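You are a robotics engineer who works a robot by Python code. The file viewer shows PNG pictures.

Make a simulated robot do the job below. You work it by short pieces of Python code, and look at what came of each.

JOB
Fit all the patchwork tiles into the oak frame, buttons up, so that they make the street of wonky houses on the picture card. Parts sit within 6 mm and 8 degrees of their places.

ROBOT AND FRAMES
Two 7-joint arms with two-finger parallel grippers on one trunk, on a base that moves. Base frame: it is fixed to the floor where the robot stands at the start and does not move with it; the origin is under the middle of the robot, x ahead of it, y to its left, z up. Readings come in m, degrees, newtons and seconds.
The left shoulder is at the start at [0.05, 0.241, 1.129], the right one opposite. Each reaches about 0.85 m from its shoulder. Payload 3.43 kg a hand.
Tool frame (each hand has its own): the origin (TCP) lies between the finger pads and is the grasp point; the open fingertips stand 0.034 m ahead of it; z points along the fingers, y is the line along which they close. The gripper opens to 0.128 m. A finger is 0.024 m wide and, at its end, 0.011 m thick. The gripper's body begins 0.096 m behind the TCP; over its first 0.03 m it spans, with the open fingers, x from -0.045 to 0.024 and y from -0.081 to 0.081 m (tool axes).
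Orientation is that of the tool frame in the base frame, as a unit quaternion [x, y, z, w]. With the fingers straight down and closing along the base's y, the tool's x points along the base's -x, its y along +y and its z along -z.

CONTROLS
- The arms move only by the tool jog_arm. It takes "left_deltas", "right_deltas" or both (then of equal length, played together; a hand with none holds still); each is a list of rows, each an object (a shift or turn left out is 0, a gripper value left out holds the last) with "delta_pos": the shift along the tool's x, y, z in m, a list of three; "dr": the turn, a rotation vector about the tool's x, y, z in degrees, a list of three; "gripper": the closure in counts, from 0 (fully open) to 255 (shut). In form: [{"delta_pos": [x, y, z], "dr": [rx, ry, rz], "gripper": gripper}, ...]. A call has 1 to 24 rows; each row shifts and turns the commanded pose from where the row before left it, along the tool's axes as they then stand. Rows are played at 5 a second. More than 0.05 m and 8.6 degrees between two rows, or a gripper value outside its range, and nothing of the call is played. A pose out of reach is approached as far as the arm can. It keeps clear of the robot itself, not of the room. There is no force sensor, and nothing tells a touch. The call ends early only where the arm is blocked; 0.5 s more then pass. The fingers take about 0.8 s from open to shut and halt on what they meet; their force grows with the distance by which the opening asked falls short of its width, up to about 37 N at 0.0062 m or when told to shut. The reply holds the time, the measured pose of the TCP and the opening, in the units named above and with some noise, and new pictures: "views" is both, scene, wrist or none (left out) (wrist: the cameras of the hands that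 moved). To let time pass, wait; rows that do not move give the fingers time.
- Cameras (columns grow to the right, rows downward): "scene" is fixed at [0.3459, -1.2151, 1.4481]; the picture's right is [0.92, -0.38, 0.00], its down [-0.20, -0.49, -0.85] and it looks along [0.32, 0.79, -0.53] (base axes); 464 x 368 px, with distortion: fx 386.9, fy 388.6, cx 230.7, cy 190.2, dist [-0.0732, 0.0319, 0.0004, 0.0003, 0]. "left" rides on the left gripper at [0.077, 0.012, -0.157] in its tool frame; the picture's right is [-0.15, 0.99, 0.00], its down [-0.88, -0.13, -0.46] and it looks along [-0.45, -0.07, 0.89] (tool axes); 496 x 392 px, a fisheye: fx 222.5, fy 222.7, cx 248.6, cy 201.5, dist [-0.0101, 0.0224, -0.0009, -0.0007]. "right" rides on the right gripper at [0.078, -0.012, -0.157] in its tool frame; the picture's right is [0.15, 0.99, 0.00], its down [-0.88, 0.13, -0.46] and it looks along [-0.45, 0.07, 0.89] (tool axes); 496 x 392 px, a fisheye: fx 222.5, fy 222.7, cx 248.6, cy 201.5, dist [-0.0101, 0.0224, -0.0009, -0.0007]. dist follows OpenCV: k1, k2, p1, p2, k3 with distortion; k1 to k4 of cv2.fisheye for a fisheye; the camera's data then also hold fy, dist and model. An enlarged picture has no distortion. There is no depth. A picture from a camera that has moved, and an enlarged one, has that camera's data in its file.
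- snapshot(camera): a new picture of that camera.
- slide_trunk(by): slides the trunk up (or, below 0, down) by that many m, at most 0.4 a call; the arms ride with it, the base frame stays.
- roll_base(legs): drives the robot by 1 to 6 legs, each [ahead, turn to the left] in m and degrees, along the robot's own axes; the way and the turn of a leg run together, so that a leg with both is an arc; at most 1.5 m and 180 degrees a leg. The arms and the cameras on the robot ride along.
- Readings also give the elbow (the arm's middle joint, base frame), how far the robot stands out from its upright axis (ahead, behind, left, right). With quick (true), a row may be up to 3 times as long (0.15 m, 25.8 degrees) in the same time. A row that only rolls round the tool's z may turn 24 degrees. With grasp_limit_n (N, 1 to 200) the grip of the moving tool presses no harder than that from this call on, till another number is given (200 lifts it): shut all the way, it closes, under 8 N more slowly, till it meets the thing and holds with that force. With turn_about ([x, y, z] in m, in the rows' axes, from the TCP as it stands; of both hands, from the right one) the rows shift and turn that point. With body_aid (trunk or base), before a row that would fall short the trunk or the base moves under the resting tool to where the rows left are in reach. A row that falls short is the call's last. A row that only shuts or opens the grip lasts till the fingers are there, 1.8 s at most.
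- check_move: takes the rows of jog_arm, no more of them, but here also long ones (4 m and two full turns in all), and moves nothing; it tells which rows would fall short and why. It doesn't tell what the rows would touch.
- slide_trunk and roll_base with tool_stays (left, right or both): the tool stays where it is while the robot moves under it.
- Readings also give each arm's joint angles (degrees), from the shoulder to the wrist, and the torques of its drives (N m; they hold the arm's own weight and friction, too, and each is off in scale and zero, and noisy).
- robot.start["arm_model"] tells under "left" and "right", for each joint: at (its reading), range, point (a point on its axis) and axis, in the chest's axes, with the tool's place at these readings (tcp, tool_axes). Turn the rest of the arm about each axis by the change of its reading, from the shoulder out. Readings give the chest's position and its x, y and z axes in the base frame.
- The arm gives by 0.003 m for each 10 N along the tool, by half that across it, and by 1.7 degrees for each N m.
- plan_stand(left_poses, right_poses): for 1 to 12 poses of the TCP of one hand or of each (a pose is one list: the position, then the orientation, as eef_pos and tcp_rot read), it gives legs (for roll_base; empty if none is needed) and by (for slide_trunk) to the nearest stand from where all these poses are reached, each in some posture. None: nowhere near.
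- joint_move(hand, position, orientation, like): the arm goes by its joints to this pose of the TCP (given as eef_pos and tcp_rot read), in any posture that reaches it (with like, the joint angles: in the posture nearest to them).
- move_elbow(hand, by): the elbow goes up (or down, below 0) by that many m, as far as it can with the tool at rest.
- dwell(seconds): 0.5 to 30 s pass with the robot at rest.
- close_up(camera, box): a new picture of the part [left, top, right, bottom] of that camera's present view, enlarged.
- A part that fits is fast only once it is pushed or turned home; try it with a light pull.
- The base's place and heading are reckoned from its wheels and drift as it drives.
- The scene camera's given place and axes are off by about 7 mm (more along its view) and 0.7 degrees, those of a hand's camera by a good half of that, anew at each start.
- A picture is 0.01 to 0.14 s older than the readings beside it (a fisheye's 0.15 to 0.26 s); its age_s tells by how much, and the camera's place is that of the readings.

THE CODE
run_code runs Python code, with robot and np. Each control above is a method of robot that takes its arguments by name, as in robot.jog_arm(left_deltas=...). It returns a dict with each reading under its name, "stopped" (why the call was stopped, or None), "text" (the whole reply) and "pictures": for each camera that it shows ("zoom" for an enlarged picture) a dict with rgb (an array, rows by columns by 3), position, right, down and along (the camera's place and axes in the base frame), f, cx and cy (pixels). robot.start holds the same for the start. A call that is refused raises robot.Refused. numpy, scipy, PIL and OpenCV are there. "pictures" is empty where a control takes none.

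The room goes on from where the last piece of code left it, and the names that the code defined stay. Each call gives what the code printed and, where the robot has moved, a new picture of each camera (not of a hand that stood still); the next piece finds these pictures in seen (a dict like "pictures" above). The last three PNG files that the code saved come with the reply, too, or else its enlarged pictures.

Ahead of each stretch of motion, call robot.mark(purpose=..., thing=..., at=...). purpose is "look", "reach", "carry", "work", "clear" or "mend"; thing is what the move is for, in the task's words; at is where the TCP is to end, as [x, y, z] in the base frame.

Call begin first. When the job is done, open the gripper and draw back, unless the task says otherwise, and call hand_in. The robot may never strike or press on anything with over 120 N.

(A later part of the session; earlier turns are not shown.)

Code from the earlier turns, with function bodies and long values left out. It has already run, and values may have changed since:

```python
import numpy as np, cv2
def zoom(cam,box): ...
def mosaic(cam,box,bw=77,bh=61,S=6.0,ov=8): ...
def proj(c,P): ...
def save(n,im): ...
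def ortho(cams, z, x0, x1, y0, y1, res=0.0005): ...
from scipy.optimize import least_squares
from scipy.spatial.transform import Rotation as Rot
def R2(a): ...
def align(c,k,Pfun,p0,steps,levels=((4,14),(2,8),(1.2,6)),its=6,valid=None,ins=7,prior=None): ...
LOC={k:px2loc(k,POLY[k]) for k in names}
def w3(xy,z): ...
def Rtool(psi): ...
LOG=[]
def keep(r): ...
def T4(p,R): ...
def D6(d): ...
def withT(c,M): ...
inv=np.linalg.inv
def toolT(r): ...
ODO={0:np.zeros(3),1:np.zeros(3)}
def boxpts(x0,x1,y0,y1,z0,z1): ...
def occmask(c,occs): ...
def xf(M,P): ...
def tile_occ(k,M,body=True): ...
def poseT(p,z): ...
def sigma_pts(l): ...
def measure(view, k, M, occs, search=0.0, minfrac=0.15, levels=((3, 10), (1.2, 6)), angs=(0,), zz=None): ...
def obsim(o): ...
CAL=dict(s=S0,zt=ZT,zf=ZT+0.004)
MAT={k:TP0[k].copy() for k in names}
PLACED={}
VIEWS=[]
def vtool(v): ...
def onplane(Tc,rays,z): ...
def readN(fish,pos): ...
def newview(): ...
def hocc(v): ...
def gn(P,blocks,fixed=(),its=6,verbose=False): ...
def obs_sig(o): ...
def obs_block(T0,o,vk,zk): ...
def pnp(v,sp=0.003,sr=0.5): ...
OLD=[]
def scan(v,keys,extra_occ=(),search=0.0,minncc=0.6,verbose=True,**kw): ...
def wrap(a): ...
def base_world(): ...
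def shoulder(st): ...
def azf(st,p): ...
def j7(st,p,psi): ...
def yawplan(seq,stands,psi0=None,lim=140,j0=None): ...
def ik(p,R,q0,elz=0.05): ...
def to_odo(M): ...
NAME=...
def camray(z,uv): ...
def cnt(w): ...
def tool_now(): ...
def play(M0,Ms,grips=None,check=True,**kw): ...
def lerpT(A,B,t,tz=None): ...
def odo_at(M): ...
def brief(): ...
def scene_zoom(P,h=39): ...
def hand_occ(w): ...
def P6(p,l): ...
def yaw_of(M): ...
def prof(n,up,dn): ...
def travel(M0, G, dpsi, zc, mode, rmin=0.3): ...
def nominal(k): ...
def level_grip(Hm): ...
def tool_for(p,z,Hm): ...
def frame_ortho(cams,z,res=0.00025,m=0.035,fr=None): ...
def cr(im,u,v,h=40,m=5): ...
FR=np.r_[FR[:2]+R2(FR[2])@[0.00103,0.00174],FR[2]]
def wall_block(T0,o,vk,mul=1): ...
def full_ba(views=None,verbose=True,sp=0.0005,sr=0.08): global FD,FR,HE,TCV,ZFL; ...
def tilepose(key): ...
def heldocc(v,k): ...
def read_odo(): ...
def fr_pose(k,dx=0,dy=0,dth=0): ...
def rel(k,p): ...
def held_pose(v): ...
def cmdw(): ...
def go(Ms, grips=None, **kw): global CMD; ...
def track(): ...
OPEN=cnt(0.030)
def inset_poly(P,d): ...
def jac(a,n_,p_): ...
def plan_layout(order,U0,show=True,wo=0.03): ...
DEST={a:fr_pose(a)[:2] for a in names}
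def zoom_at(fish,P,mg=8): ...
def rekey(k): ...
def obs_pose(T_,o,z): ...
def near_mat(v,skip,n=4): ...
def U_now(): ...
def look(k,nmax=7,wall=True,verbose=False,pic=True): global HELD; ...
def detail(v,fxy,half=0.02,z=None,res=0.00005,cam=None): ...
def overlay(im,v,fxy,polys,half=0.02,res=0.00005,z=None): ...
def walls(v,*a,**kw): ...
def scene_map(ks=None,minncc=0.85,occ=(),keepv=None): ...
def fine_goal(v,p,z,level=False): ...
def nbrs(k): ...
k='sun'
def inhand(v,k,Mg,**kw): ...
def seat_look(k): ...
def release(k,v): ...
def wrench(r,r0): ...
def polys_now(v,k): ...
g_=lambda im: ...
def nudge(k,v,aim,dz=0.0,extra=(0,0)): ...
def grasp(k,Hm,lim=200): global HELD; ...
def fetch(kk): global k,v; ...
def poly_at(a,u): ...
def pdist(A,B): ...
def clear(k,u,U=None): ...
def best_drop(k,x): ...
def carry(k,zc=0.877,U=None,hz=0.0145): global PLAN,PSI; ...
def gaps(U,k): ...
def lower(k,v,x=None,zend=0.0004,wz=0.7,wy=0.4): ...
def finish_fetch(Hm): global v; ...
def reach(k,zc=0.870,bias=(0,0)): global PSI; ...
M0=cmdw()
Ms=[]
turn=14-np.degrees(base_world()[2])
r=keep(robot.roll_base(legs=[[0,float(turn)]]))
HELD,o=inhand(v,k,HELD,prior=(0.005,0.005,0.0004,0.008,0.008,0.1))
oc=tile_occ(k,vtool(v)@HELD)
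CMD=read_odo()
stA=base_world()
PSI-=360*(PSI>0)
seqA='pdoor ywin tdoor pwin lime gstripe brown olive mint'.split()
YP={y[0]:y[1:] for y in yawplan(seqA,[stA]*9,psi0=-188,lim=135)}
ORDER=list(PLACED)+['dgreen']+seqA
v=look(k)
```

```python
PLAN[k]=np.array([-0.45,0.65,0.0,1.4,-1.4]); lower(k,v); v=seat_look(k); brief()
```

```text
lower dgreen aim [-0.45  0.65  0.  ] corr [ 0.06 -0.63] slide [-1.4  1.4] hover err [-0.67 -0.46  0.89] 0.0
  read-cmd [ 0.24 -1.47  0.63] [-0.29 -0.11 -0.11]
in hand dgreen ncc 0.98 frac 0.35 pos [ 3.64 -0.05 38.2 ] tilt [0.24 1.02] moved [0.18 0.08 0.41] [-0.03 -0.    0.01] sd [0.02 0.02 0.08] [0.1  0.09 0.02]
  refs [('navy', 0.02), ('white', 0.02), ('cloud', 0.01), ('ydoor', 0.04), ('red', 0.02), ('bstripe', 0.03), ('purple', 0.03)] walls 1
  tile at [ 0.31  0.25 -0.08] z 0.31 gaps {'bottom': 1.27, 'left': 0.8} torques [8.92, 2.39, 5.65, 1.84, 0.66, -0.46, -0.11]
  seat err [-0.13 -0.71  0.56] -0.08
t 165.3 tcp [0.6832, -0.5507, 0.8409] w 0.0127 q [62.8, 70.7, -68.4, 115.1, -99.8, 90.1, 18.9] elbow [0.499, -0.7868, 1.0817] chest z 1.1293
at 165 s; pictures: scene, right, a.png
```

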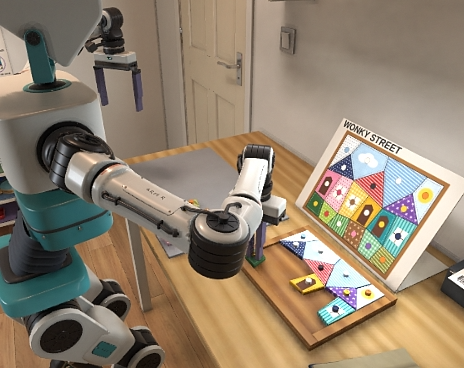

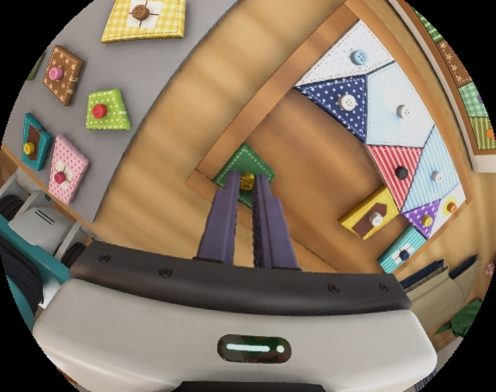

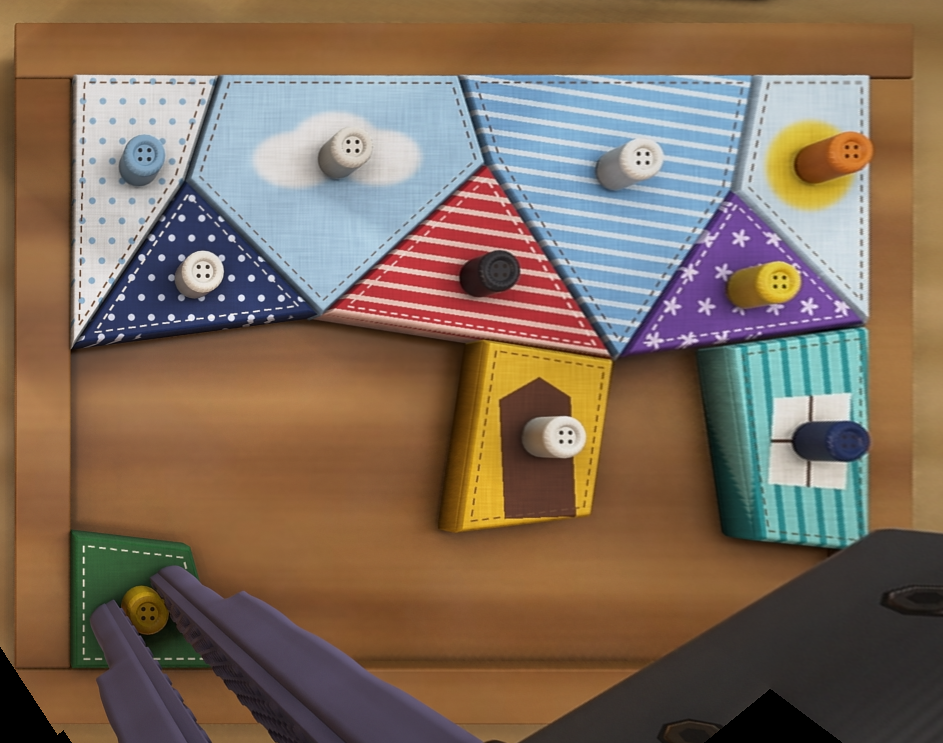

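```python
print('force on tile (frame axes)',*wrench(LOG[-1],LOG[-3]))
print((xf(vtool(v)@HELD,w3(LOC[k],0))[:,2]-CAL['zf'])*1e3, R2(-FR[2])@(v['T'][:2,3]-FR[:2]))
pol=polys_now(v,k); a_,_=detail(v,(-0.07,0.13)); b_,_=detail(v,(-0.095,0.13)); c_,_=detail(v,(0.02,0.13))
save('a.png',np.hstack([overlay(g_(a_),v,(-0.07,0.13),pol)[:,:500],g_(a_)[:,:500],overlay(g_(c_),v,(0.02,0.13),pol)[:,:500]]))
```

```text
force on tile (frame axes) [ 0.74 -3.    1.64  0.01  0.01 -0.07] [0.43 0.42 1.1  0.1  0.1  0.05]
[ 0.1834448  -0.07916086  0.36746879  0.78311125] [-0.02261177  0.16377365]
at 165 s; pictures: a.png
```

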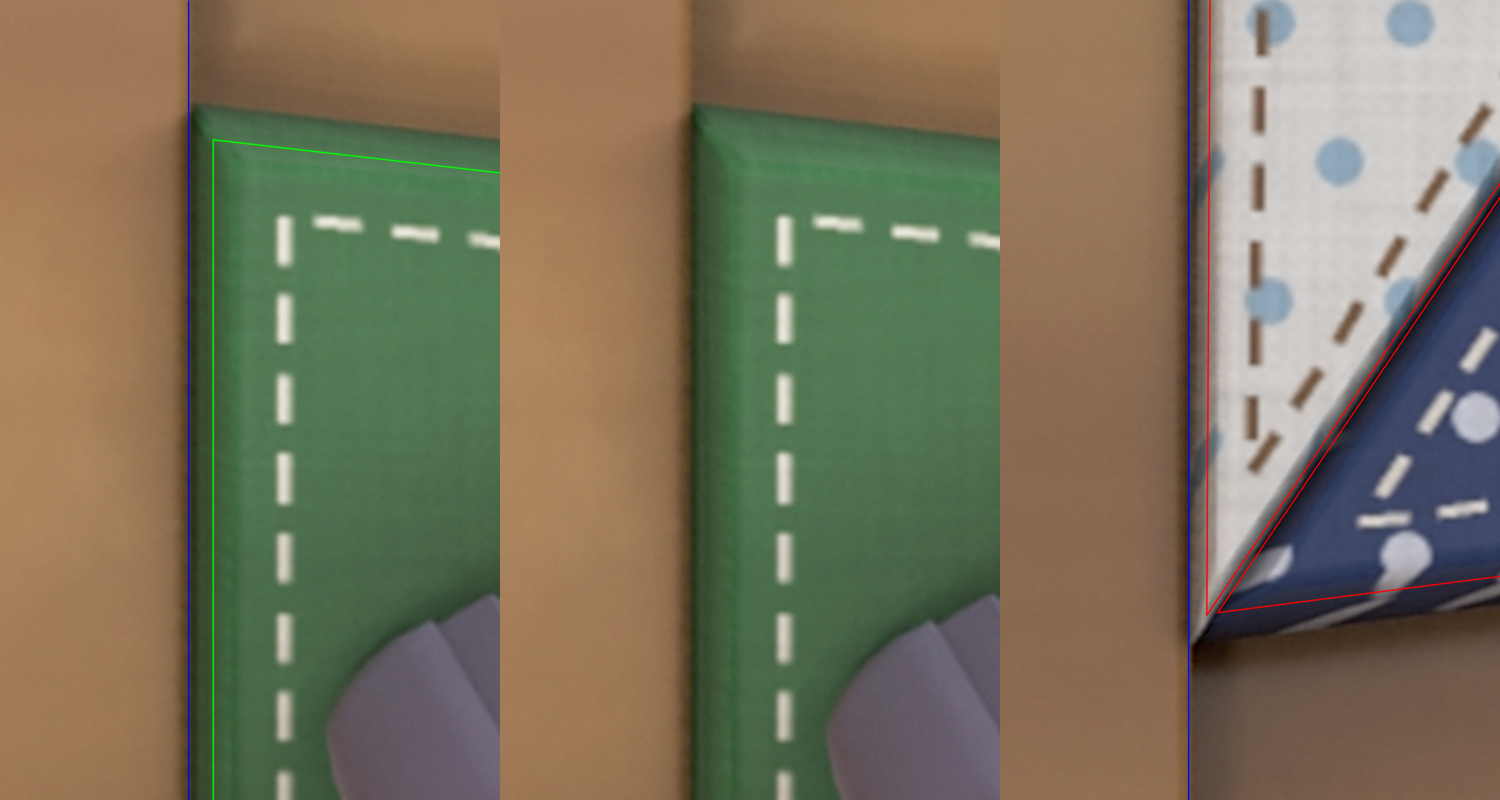

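```python
if release(k,v): fetch('pdoor')
```

```text
release dgreen w 0.0297 took 0.9 torques [8.96, 3.85, 6.11, 0.69, 0.08, -0.03, -0.08]
reach pdoor 14 rows
t 169.4 tcp [0.8146, -0.2458, 0.8358] w 0.0297 q [77.6, 6.4, -75.3, 49.9, -108.1, 92.1, 30.2] elbow [0.6223, -0.4809, 1.067] chest z 1.1289
  read-cmd [ 0.01 -2.02  0.36] [-0.17 -0.18  0.14]
  button in tool [ 0.1 -1.4 39.4] by reading z 37.9 [0.95, 0.98]
  width 0.0123 took 0.8
in hand pdoor ncc 0.97 frac 0.36 pos [-0.09 -0.03 38.01] tilt [-0.11 -0.39] moved [ 0.18  0.01 -0.17] [ 0.64 -0.51  0.11] sd [0.01 0.02 0.05] [0.06 0.08 0.02]
  scene dgreen ncc 0.99 change [0.29 0.48 0.08] shape 0.06 MOVED
  map {'red': [1.13, 0.21, -0.16], 'purple': [1.81, -0.46, -0.03], 'twin': [1.12, -0.78, -0.04], 'ydoor': [1.77, 0.91, -0.18], 'dgreen': [0.6, 0.73, -0.01]}
  pdoor    [ 1.52  0.5  -0.1  -0.5  -1.95] final 0.53 drop 1.63
  drop [-0.5  -4.91] {'navy': 2.0, 'dgreen': 1.98} final {'white': 1.08, 'navy': 0.88, 'dgreen': 1.91, 'left': 0.53}
carry pdoor 19 rows
t 174.9 tcp [0.7452, -0.5468, 0.8542] w 0.0 q [71.7, 63.4, -73.6, 100.7, -97.9, 91.4, -72.2] elbow [0.5339, -0.7632, 1.0818] chest z 1.1288
  read-cmd [ 1.1  -1.54 -0.62] [ 0.12 -0.05 -0.01]
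in hand pdoor ncc 0.06 frac 0.41 pos [ 0.41 -1.39 38.99] tilt [-0.16  0.07] moved [-1.36  0.09 -0.58] [-0.14  0.44  3.34] sd [0.1  0.11 0.29] [0.42 0.4  0.21]
  refs [('dgreen', 0.03), ('navy', 0.03), ('white', 0.02), ('cloud', 0.08), ('ydoor', 0.04)] walls 1
  tile at [ 0.07 -4.68  3.21] z 12.98 gaps {'navy': 1.25, 'dgreen': 0.03, 'left': 4.05} torques [11.46, 2.89, 6.26, 0.8, 0.01, 0.06, -0.02]
at 175 s; pictures: scene, right, a.png
```

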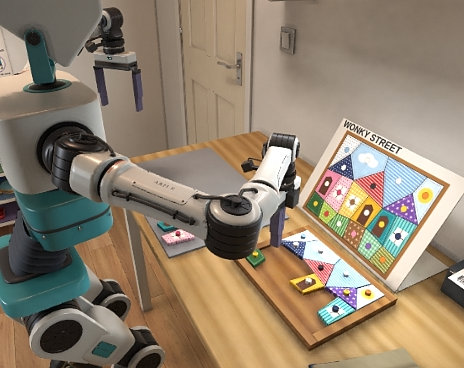

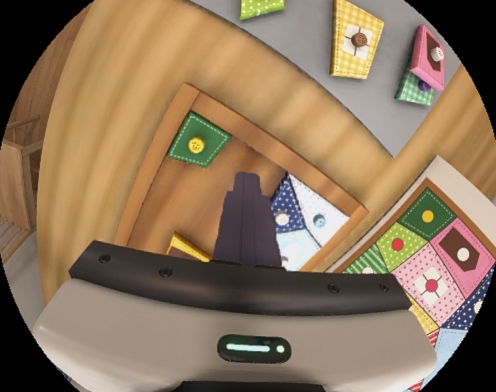

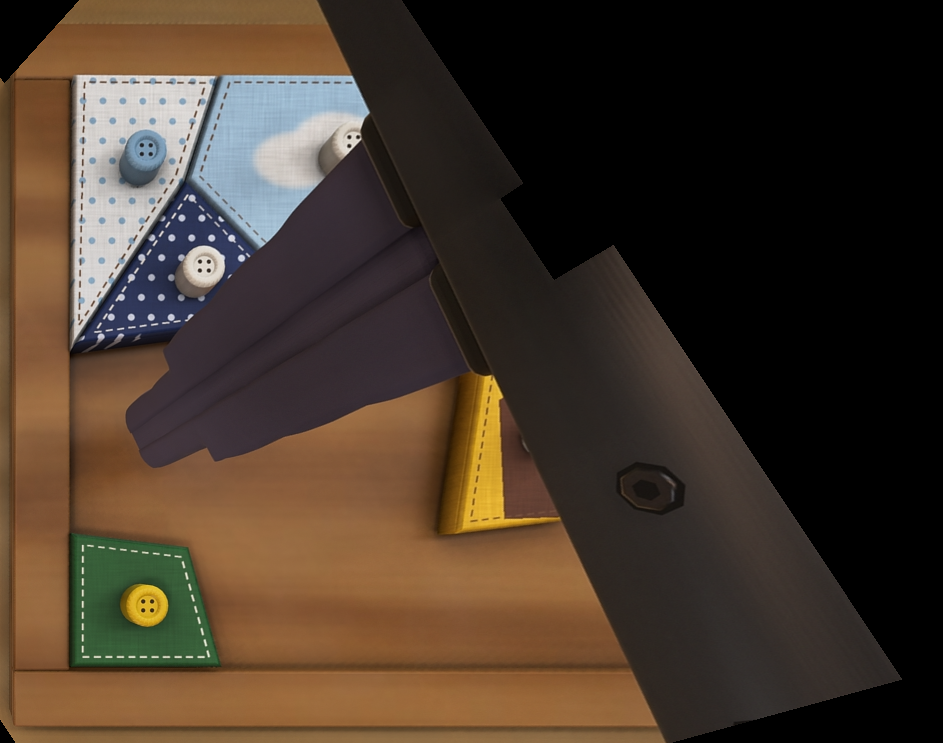

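```python
f=withT(v['fish'],v['T']); zp=zoom('right',[375,15,465,110]); save('a.png',cv2.resize(zp['rgb'],None,fx=2,fy=2,interpolation=cv2.INTER_CUBIC))
zm=mosaic('right',[310,0,480,130],bw=82,bh=70); save('b.png',ortho([withT(z,v['T']) for z in zm],CAL['zt'],0.66,0.92,-0.45,-0.15,0.0003))
lf=robot.snapshot(camera='left')['pictures']['left']; zl=zoom('left',[40,140,122,222]); save('c.png',cv2.resize(zl['rgb'],None,fx=2,fy=2,interpolation=cv2.INTER_CUBIC))
for r in LOG[-4:]: print(r['time'],r['right_width'],r['stopped'],r['chest position'],[l for l in r['text'].split('\n') if not any(l.startswith(p) for p in('time','left','right_','trunk','robot x','stands','chest'))])
```

```text
169.4 0.0297 None [0.2224, -0.3091, 1.1289] ["right joints allow a turn about the tool's z of: [140.0, -200.0]"]
170.2 0.0123 None [0.2224, -0.3091, 1.1289] ["right joints allow a turn about the tool's z of: [140.0, -200.0]"]
174.4 0.0 None [0.2224, -0.3091, 1.1288] ["right joints allow a turn about the tool's z of: [240.0, -100.0]"]
174.9 0.0 None [0.2224, -0.3091, 1.1288] []
at 175 s; pictures: a.png, b.png, c.png
```

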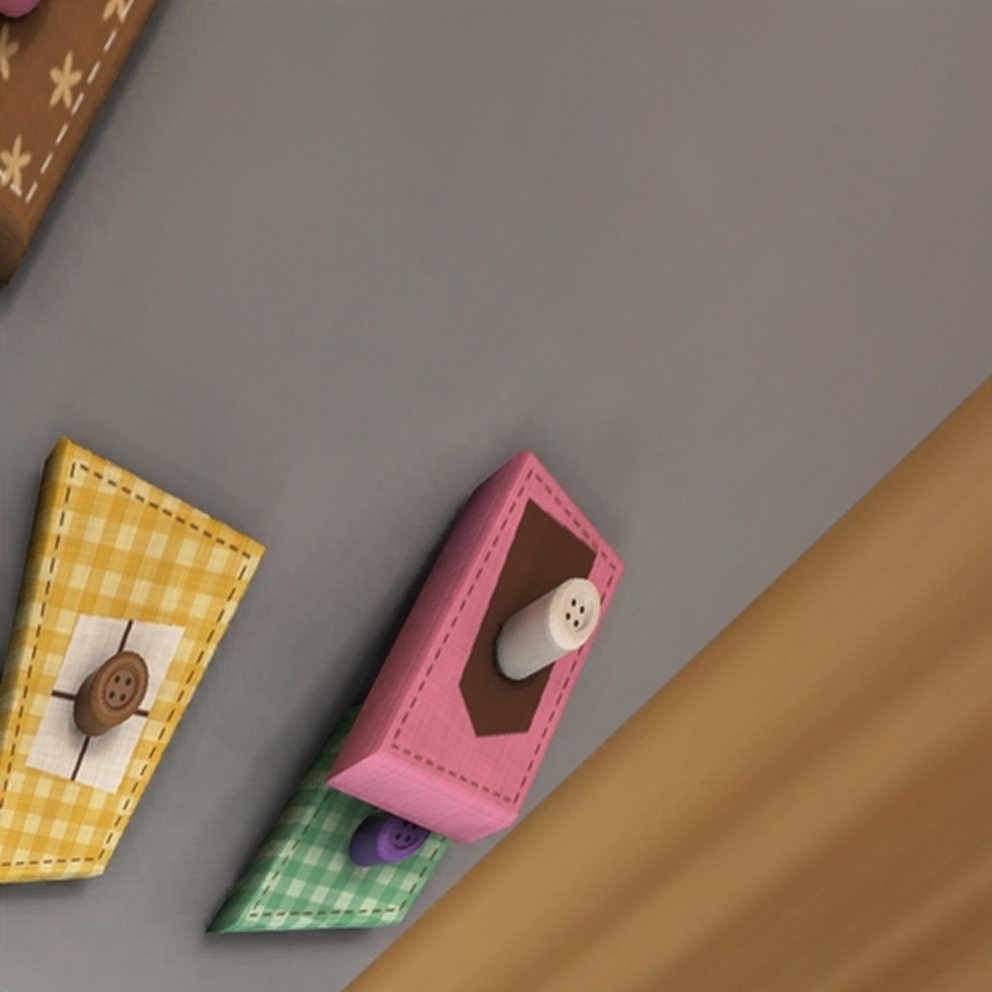

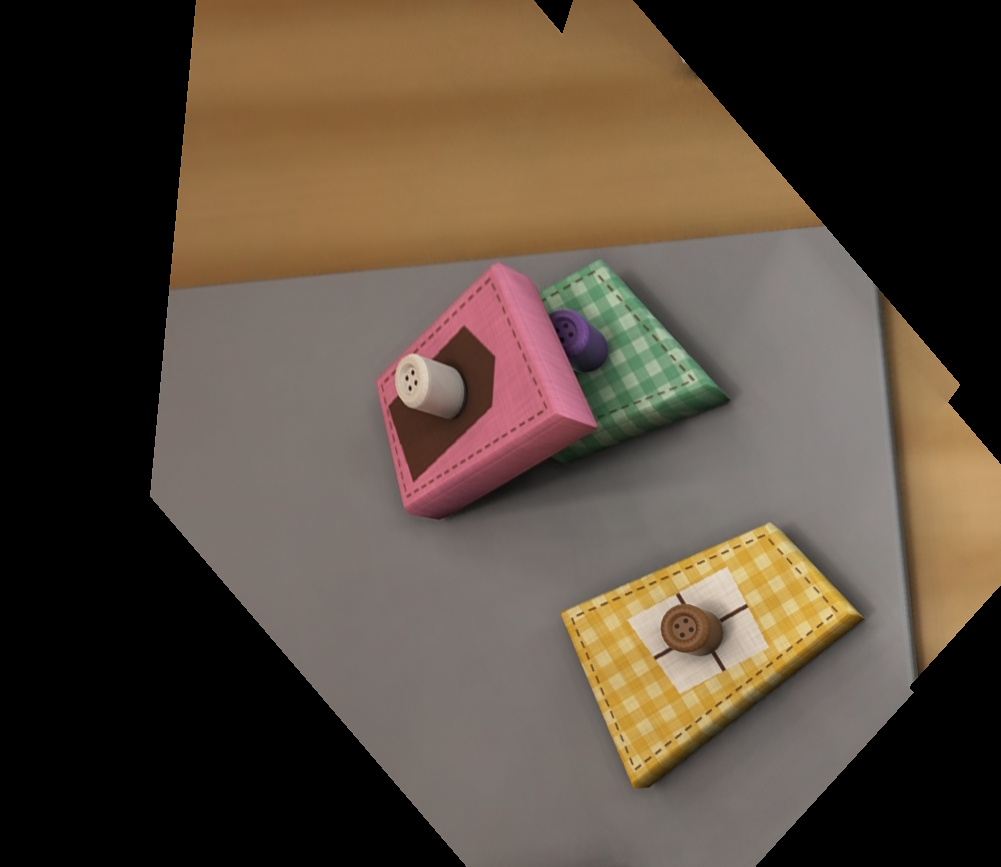

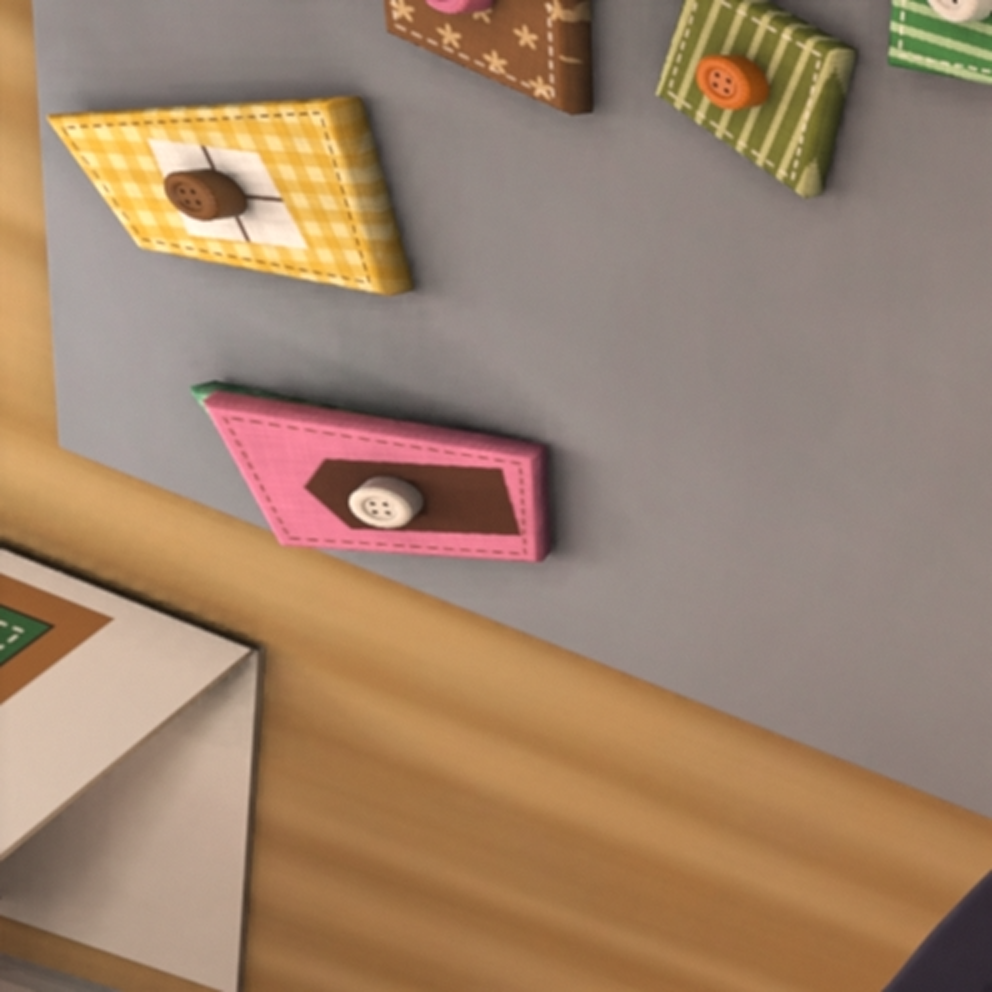

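```python
uv=np.array([(497,263),(556,414),(405,503),(377,383)],float); Q=np.stack([0.92-uv[:,1]*0.0003,-0.15-uv[:,0]*0.0003,np.full(4,CAL['zt'])],-1)
C=v['T'][:3,3]; l4=inset_poly(LOC['pdoor'],0.0015)[0]
def f_(p):
    W=xf(D6(p),w3(l4,0)); return ((C[:2]+(W[:,:2]-C[:2])*((CAL['zt']-C[2])/(W[:,2]-C[2]))[:,None])-Q[:,:2]).ravel()*1e3
s_=least_squares(f_,[0.797,-0.293,0.808,-0.2,-0.2,-1.1]); print(s_.x,s_.fun.round(2)); Mp=D6(s_.x)
def fit6(z,Tcam,k,Mg,occs=(),prior=(0.01,0.01,0.01,0.2,0.2,0.2)):
    c=withT(z,inv(Mg)@Tcam); om=occmask(c,[xf(inv(Mg),o) for o in occs])
    def valid(W):
        uv,_=proj(c,W); return cv2.remap(om,uv[...,0].astype(np.float32),uv[...,1].astype(np.float32),cv2.INTER_NEAREST,borderValue=1)==0
    p,ncc,sd,fr=align(c,k,P6,np.zeros(6),[1e-4,1e-4,1e-4,3e-3,3e-3,3e-3],levels=((5,16),(3,10),(1.2,6)),valid=valid,prior=prior,its=10)
    M=Mg@D6(p); print(k,'ncc %.2f'%ncc,M[:3,3].round(4),'normal',M[:3,2].round(3),'tilt',np.degrees(np.arccos(M[2,2])).round(1),'yaw',np.degrees(np.arctan2(M[1,0]-M[0,1],M[0,0]+M[1,1])).round(1),(sd[:3]*1e3).round(2))
    return M,dict(z=z,om=om,outline=proj(c,P6(p,LOC[k]))[0])
Mp,o=fit6(zp,v['T'],'pdoor',Mp)
print('bottom corners over mat',((xf(Mp,w3(LOC['pdoor'],-0.01))[:,2]-(CAL['zt']-0.01))*1e3).round(1))
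om_=measure(v,'mint',poseT(MAT['mint'],CAL['zt']),tile_occ('pdoor',Mp),search=0.006,angs=(-6,-3,0,3,6)); print('mint',om_['ncc'],om_['frac'],om_['p'].round(4))
save('a.png',np.hstack([obsim(o),obsim(om_)]))
```

```text
[ 0.79652734 -0.29597387  0.80852843 -0.27569255 -0.28204991 -1.22488391] [-0.6   0.4   0.45 -0.25 -0.81  0.27  0.97 -0.44]
pdoor ncc 0.97 [ 0.7961 -0.2956  0.8087] normal [-0.077  0.349  0.934] tilt 21.0 yaw -70.5 [0.06 0.05 0.04]
bottom corners over mat [21.6 26.2 -1.1 -1.2]
mint 0.94050884 0.47855371747899783 [ 0.      0.0001 -0.0001 -0.0051  0.0035 -0.0008]
at 175 s; pictures: a.png
```

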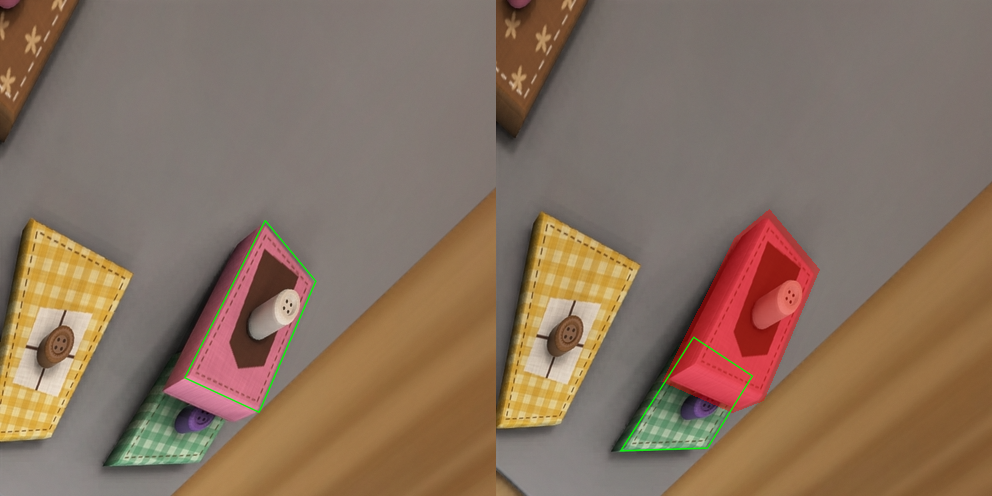

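```python
VIEWS.pop()
def tilted_tool(M,back,psi):
    n=M[:3,2]; ax=np.cross([0,0,1],n); Rt=Rot.from_rotvec(ax/np.linalg.norm(ax)*np.arccos(n[2])).as_matrix()
    return T4(M[:3,3]+n*(0.034+back),Rt@Rtool(np.radians(psi)))
M0=cmdw(); Ga=tilted_tool(Mp,0.05,-78); Gb=tilted_tool(Mp,0.018,-78)
hs=prof(10,[0,0.15,0.55,0.9],[0.15,0.5,0.85]); Ms=[]
for i,h in enumerate(hs):
    M=lerpT(M0,Ga,h); M[2,3]=M0[2,3]+(Ga[2,3]-M0[2,3])*min(1,[0.3,0.6,0.85,1][min(i,3)]); Ms.append(M)
Ms+=[lerpT(Ga,Gb,t) for t in (0.35,0.72,0.93,1)]
print(np.array([M[:3,3] for M in Ms]).round(3))
robot.mark(purpose='mend',thing=NAME[k]+', fallen on the mat',at=odo_at(tilted_tool(Mp,0.0015,-78)))
go(Ms,[OPEN]*len(Ms)); PSI=-78; keep(robot.dwell(seconds=0.5)); brief(); track()
v=newview(); VIEWS.pop(); z=zoom_at(withT(v['fish'],v['T']),xf(Mp,w3(LOC[k],0)),12)
Mp2,o=fit6(z,v['T'],k,Mp,hocc(v)); Hm=inv(vtool(v))@Mp2; print((Hm[:3,3]*1e3).round(2),np.degrees(Hm[:2,2]).round(2))
save('a.png',cv2.resize(obsim(o),None,fx=2,fy=2))
```

```text
[[ 0.742 -0.539  0.865]
 [ 0.743 -0.532  0.874]
 [ 0.748 -0.507  0.882]
 [ 0.755 -0.467  0.887]
 [ 0.762 -0.422  0.887]
 [ 0.77  -0.378  0.887]
 [ 0.778 -0.333  0.887]
 [ 0.785 -0.295  0.887]
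 [ 0.788 -0.273  0.887]
 [ 0.79  -0.266  0.887]
 [ 0.79  -0.27   0.877]
 [ 0.791 -0.274  0.866]
 [ 0.792 -0.277  0.859]
 [ 0.792 -0.277  0.857]]
t 178.5 tcp [0.796, -0.2854, 0.857] w 0.0298 q [85.8, 3.4, -92.2, 53.5, -104.9, 102.1, -39.1] elbow [0.6268, -0.4607, 1.1046] chest z 1.1255
  read-cmd [-0.69 -0.72 -0.28] [-0.1   0.28  0.12]
pdoor ncc 0.98 [ 0.7961 -0.2972  0.8085] normal [-0.082  0.354  0.932] tilt 21.3 yaw -70.5 [0.01 0.   0.04]
[-0.89  0.71 52.24] [ 0.31 -0.42]
at 179 s; pictures: scene, right, a.png
```

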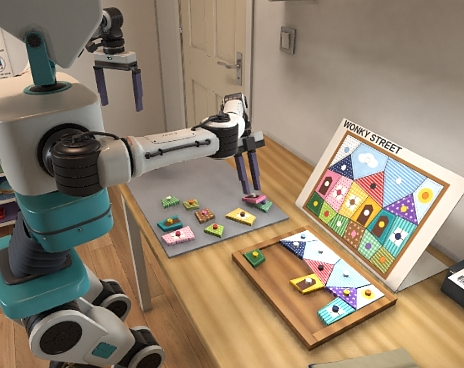

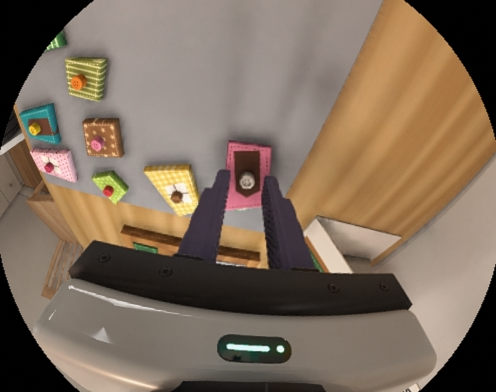

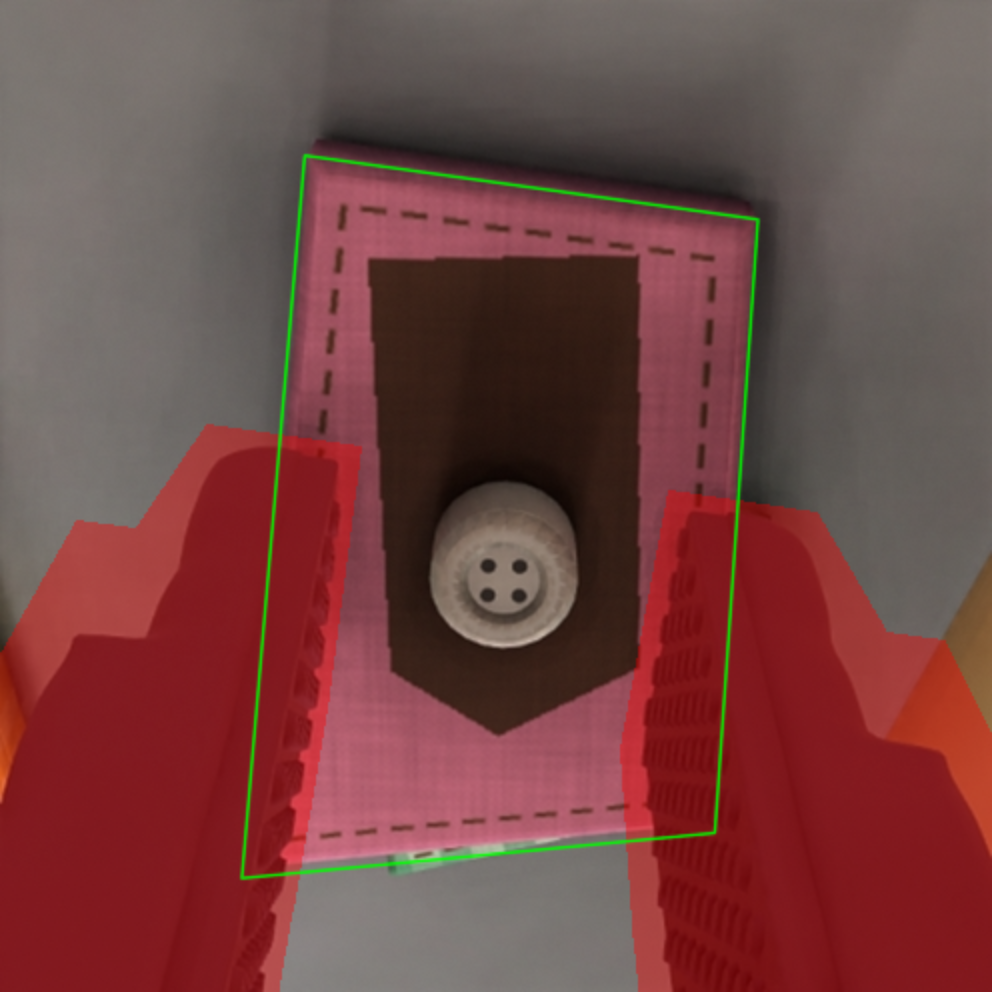

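```python
M0=cmdw(); G=M0@T4([-0.0009,0.0008,0.0168],np.eye(3))
go([lerpT(M0,G,t) for t in (0.25,0.58,0.83,0.96,1)]); track()
keep(robot.jog_arm(right_deltas=[{'gripper':255}],grasp_limit_n=200)); brief()
v=newview(); VIEWS.pop(); Hg=inv(T4([-0.0009,0.0008,0.0168],np.eye(3)))@Hm
HELD,o=inhand(v,k,Hg,prior=(0.005,0.005,0.002,0.02,0.02,0.1)); save('a.png',cv2.resize(obsim(o),None,fx=2,fy=2))
```

```text
read-cmd [-1.17  0.33  0.89] [-0.1   0.21  0.22]
t 180.4 tcp [0.7968, -0.294, 0.8423] w 0.0127 q [84.5, 4.6, -92.9, 54.2, -105.6, 100.5, -39.0] elbow [0.6294, -0.4667, 1.0969] chest z 1.1255
in hand pdoor ncc 0.97 frac 0.37 pos [-0.37 -0.12 35.83] tilt [0.28 0.3 ] moved [ 0.38 -0.08 -0.39] [-0.7   0.13  1.25] sd [0.02 0.01 0.06] [0.13 0.05 0.02]
at 180 s; pictures: scene, right, a.png
```

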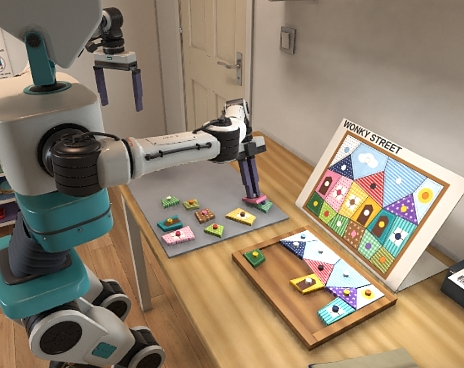

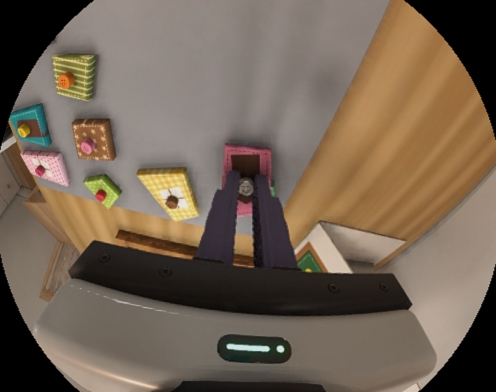

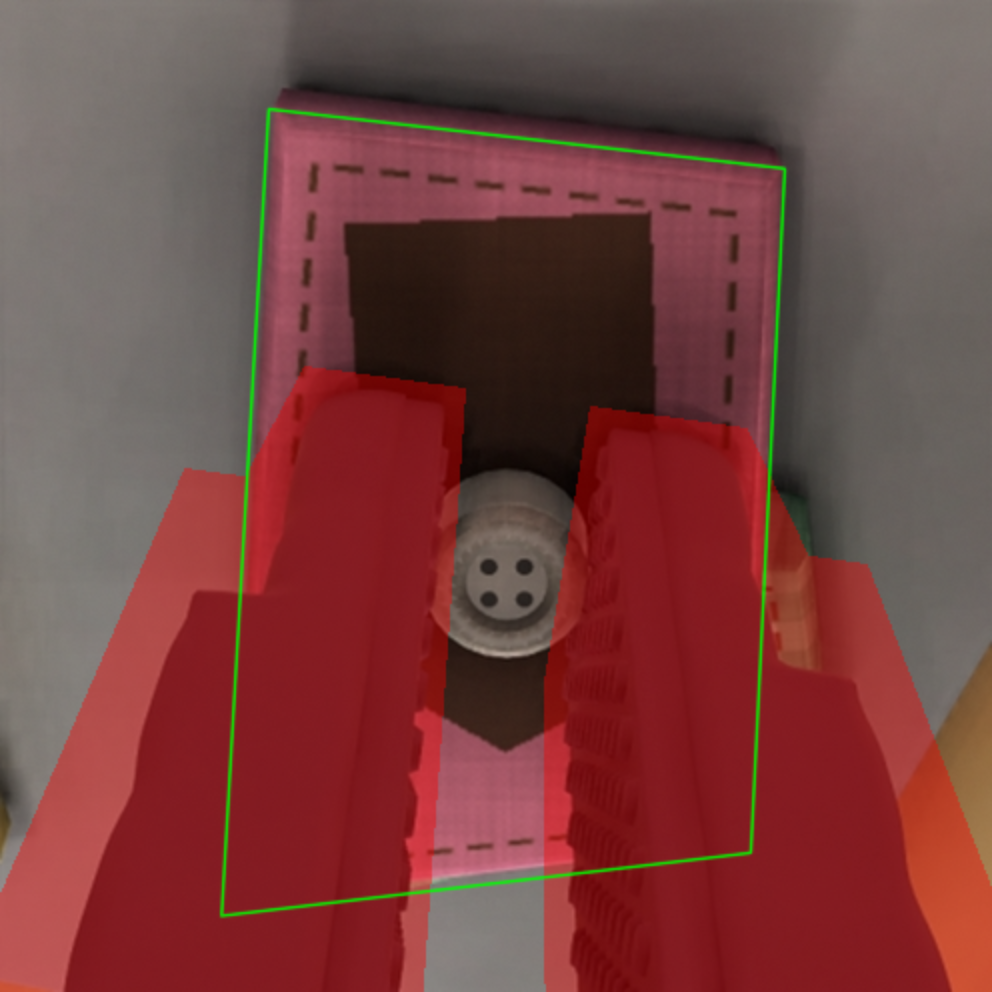

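```python
PLAN=plan_layout([a for a in ORDER if a not in PLACED],U_now(),show=1)[0]; x=PLAN[k]=best_drop(k,PLAN[k])
Hl=level_grip(HELD); M0=cmdw(); T0_=M0@Hl; hz=0.0145
Gz=lambda z:tool_for(fr_pose(k,x[0]+x[3],x[1]+x[4],x[2]),CAL['zf']+z,HELD); T1_=Gz(0.025)@Hl
n=15; hs=prof(n,[0,0,0.1,0.4,0.75],[0.12,0.4,0.75]); rs=prof(n,[0,0.2,0.6],[0.2,0.6]); Ms=[]
zz=np.full(n,0.842); zz[:3]=T0_[2,3]+(0.842-T0_[2,3])*np.array([0.25,0.62,0.9]); zz[-4:]=T1_[2,3]+(0.842-T1_[2,3])*np.array([0.85,0.55,0.2,0])
for h,r_,z_ in zip(hs,rs,zz):
    M=lerpT(T0_,T1_,r_); M[:2,3]=T0_[:2,3]+(T1_[:2,3]-T0_[:2,3])*h; M[2,3]=z_; Ms.append(M@inv(Hl))
    print(((xf(M,w3(LOC[k],-0.01))[:,2].min()-0.808)*1e3).round(0),end=' ')
Ms+=[Gz(hz+0.0065),Gz(hz+0.003),Gz(hz+0.0008),Gz(hz)]
robot.mark(purpose='carry',thing=NAME[k],at=odo_at(tool_for(fr_pose(k,*x[:3]),CAL['zf'],HELD))); go(Ms); PSI=yaw_of(cmdw()); print(PSI)
keep(robot.dwell(seconds=0.5)); brief(); track()
if LOG[-1]['right_width']>0.01: v=look(k)
```

```text
pdoor    [ 1.53  0.5  -0.09 -0.47 -2.  ] final 0.54 drop 1.61
  drop [-0.5  -4.91] {'navy': 2.0, 'dgreen': 1.94} final {'white': 1.09, 'navy': 0.88, 'dgreen': 1.87, 'left': 0.54}
-13.0 -1.0 9.0 13.0 14.0 15.0 16.0 17.0 18.0 19.0 20.0 19.0 16.0 12.0 9.0 -1.8871813965146418
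t 185.1 tcp [0.7425, -0.5475, 0.8525] w 0.0127 q [82.6, 64.6, -87.1, 101.0, -93.8, 86.8, -127.8] elbow [0.5354, -0.7624, 1.1054] chest z 1.1255
  read-cmd [-1.28 -1.71 -0.18] [ 0.02  0.11 -0.09]
in hand pdoor ncc 0.99 frac 0.37 pos [-0.42 -0.15 36.14] tilt [0.23 0.22] moved [-0.12 -0.03  0.08] [ 0.08  0.04 -0.  ] sd [0.01 0.01 0.04] [0.1  0.04 0.02]
  refs [('dgreen', 0.01), ('navy', 0.08), ('ydoor', 0.02), ('red', 0.02), ('purple', 0.0), ('twin', 0.01)] walls 0
  tile at [ 0.43 -5.7  -0.09] z 14.47 gaps {'navy': 2.76, 'dgreen': 1.52} torques [12.0, 0.99, 6.28, 0.37, 0.03, 0.05, 0.0]
at 185 s; pictures: scene, right, a.png
```

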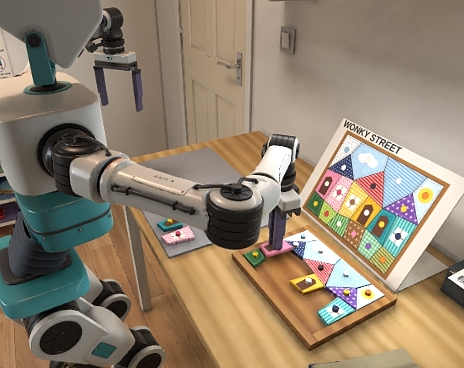

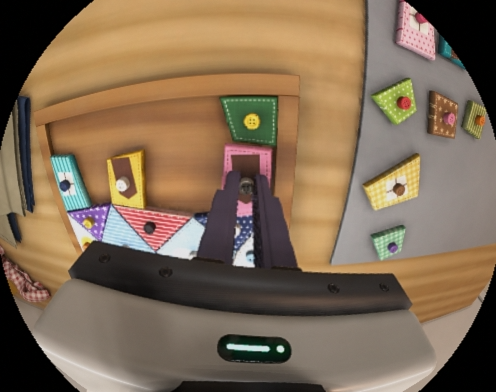

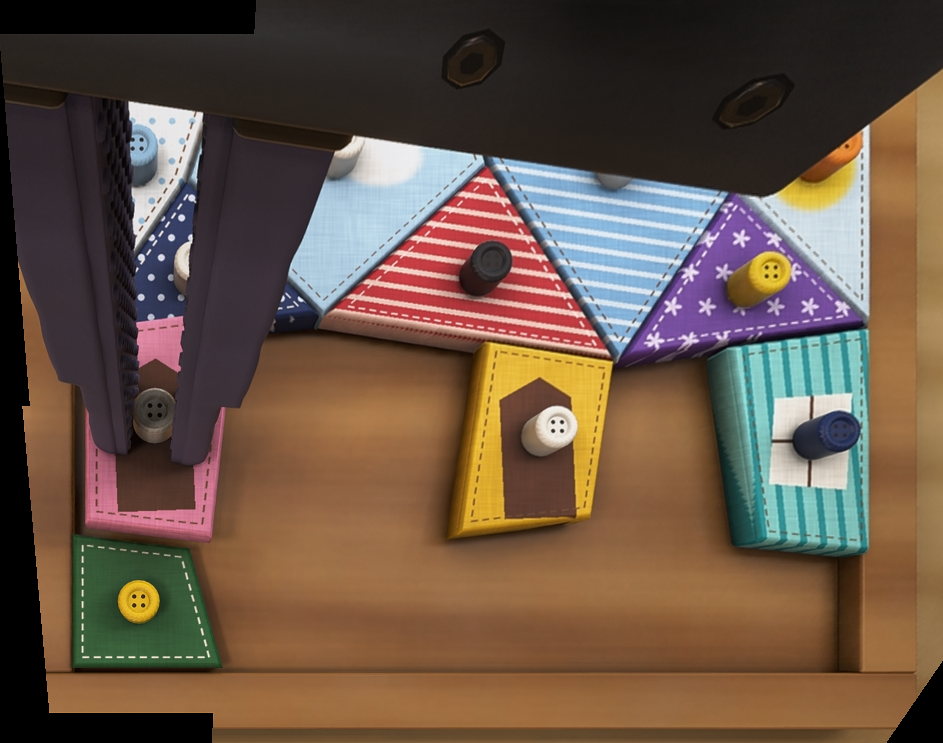

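```python
def lower(k,v,x=None,zend=0.0008,wz=0.7,wy=0.4):
    x=(PLAN[k] if x is None else x).copy(); M0=cmdw(); q,zq=held_pose(v); zc=(M0@HELD)[2,3]
    ty=np.degrees(wrap(np.radians(yaw_of(vtool(v))-yaw_of(M0)))); aim=x[:3].copy(); x[2]+=wy*ty
    e1=vtool(v)[:3,3]-M0[:3,3]; u=rel(k,q); dr=x[:2]+x[3:]; c=dr-u[:2]; dr=dr-c*min(0.25,0.3/max(np.linalg.norm(c),1e-6))
    fin=x[:2]; L=np.linalg.norm(fin-dr)
    D=lambda z:fine_goal(v,fr_pose(k,*dr,x[2]),CAL['zf']+z+(zq-zc)*(1-wz)); Fz=lambda z:fine_goal(v,fr_pose(k,*fin,x[2]),CAL['zf']+z+(zq-zc)*(1-wz))
    h=zq-CAL['zf']; Ms=[lerpT(M0,D(max(h-0.0008,0.0125)),0.65,1),D(max(h-0.002,0.012)),D(0.0105),D(0.008),D(0.0052)]
    ts=(0.2,0.5,0.8,0.96) if L>3.5 else (0.35,0.75,0.97) if L>1 else (0.5,1)
    for t,z in zip(ts,np.linspace(0.0038,0.0022,len(ts))): Ms.append(lerpT(D(z),Fz(z),t))
    Ms+=[Fz(zend+0.0005),Fz(zend)]
    go(Ms); keep(robot.dwell(seconds=0.5)); print('lower',k,'aim',np.round(aim,2),'corr',c.round(2),'slide',-x[3:].round(2),'hover err',(e1*1e3).round(2),round(ty,2)); track()
PLAN[k]=np.array([1.45,0.6,-0.09,-0.45,-6.0]); lower(k,v); v=seat_look(k)
```

```text
lower pdoor aim [ 1.45  0.6  -0.09] corr [0.57 0.3 ] slide [0.45 6.  ] hover err [-0.86 -1.25  0.17] -0.04
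  read-cmd [ 0.47 -1.48 -0.56] [-0.18 -0.01 -0.05]
  scene dgreen ncc 0.99 change [-0.42  0.1  -0.04] shape 0.07 MOVED
in hand pdoor ncc 0.99 frac 0.37 pos [-0.5  -0.17 36.27] tilt [0.22 0.22] moved [-0.09 -0.03  0.27] [ 0.01  0.01 -0.01] sd [0.01 0.01 0.04] [0.09 0.03 0.02]
  refs [('dgreen', 0.02), ('navy', 0.04), ('ydoor', 0.04), ('red', 0.02), ('purple', 0.01), ('twin', 0.03)] walls 0
  tile at [ 1.5   0.66 -0.05] z 0.12 gaps {'white': 1.09, 'navy': 0.86, 'dgreen': 2.29, 'left': 0.4} torques [11.38, 0.31, 6.42, 1.04, 0.44, -0.44, 0.02]
  seat err [-0.59 -1.13 -0.37] 0.02
at 188 s; pictures: scene, right, a.png
```

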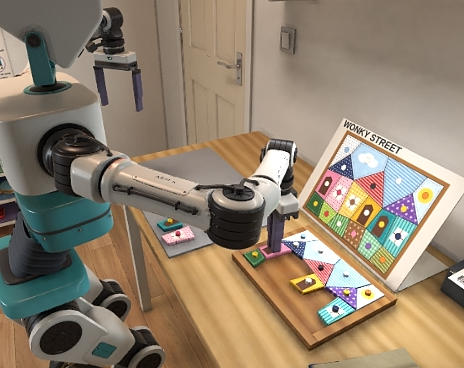

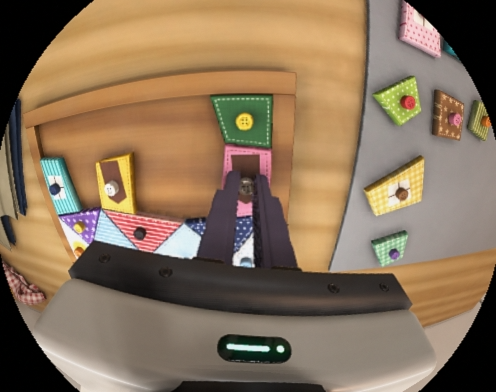

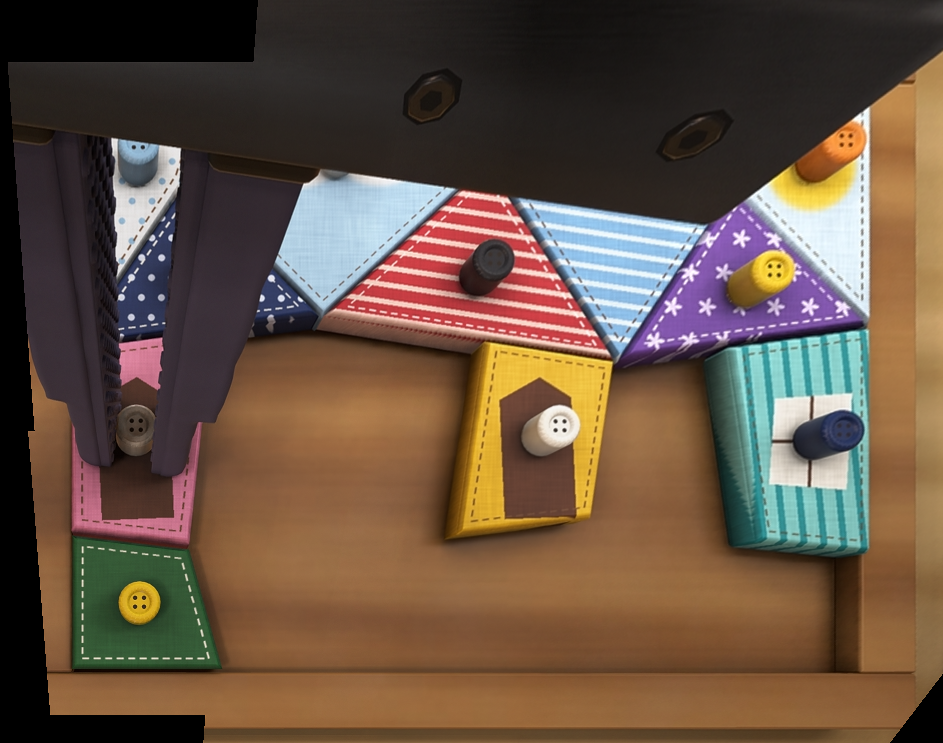

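```python
for w in VIEWS[-4:]:
    print(w['t'],[(o['key'],rel(o['k'],obs_pose(w['T'],o,CAL['zf'])[0]).round(2).tolist()) for o in w['obs'] if o['k'] in('dgreen','navy')])
print([(o['key'],rel(o['k'],obs_pose(OLD[0]['T'],o,CAL['zf'])[0]).round(2).tolist(),round(float(o['frac']),2)) for o in OLD[0]['obs'] if o['k']=='dgreen' and o['key'][0]!='mat'])
print('force',*wrench(LOG[-1],LOG[-3]))
pol=polys_now(v,k); a_,_=detail(v,(-0.055,0.125)); save('a.png',np.hstack([overlay(g_(a_),v,(-0.055,0.125),pol),g_(a_)]))
print(R2(-FR[2])@(v['T'][:2,3]-FR[:2]))
```

```text
162.5 [(('fr', 'navy'), [1.43, 0.36, -0.32])]
165.3 [(('fr', 'navy'), [1.46, 0.37, -0.33])]
185.1 [(('old', 'dgreen', 12), [0.63, 0.71, -0.02]), (('fr', 'navy'), [1.48, 0.45, -0.21])]
188.1 [(('fr', 'dgreen'), [0.2, 0.74, -0.08]), (('fr', 'navy'), [1.43, 0.42, -0.34])]
[(('old', 'dgreen', 12), [0.6, 0.72, -0.0], 0.73), (('fr', 'dgreen'), [0.18, 0.82, -0.05], 0.73)]
force [-0.17 -2.28  1.12 -0.01  0.01  0.01] [0.43 0.41 1.02 0.1  0.1  0.05]
[-0.10201538  0.12000082]
at 188 s; pictures: a.png
```

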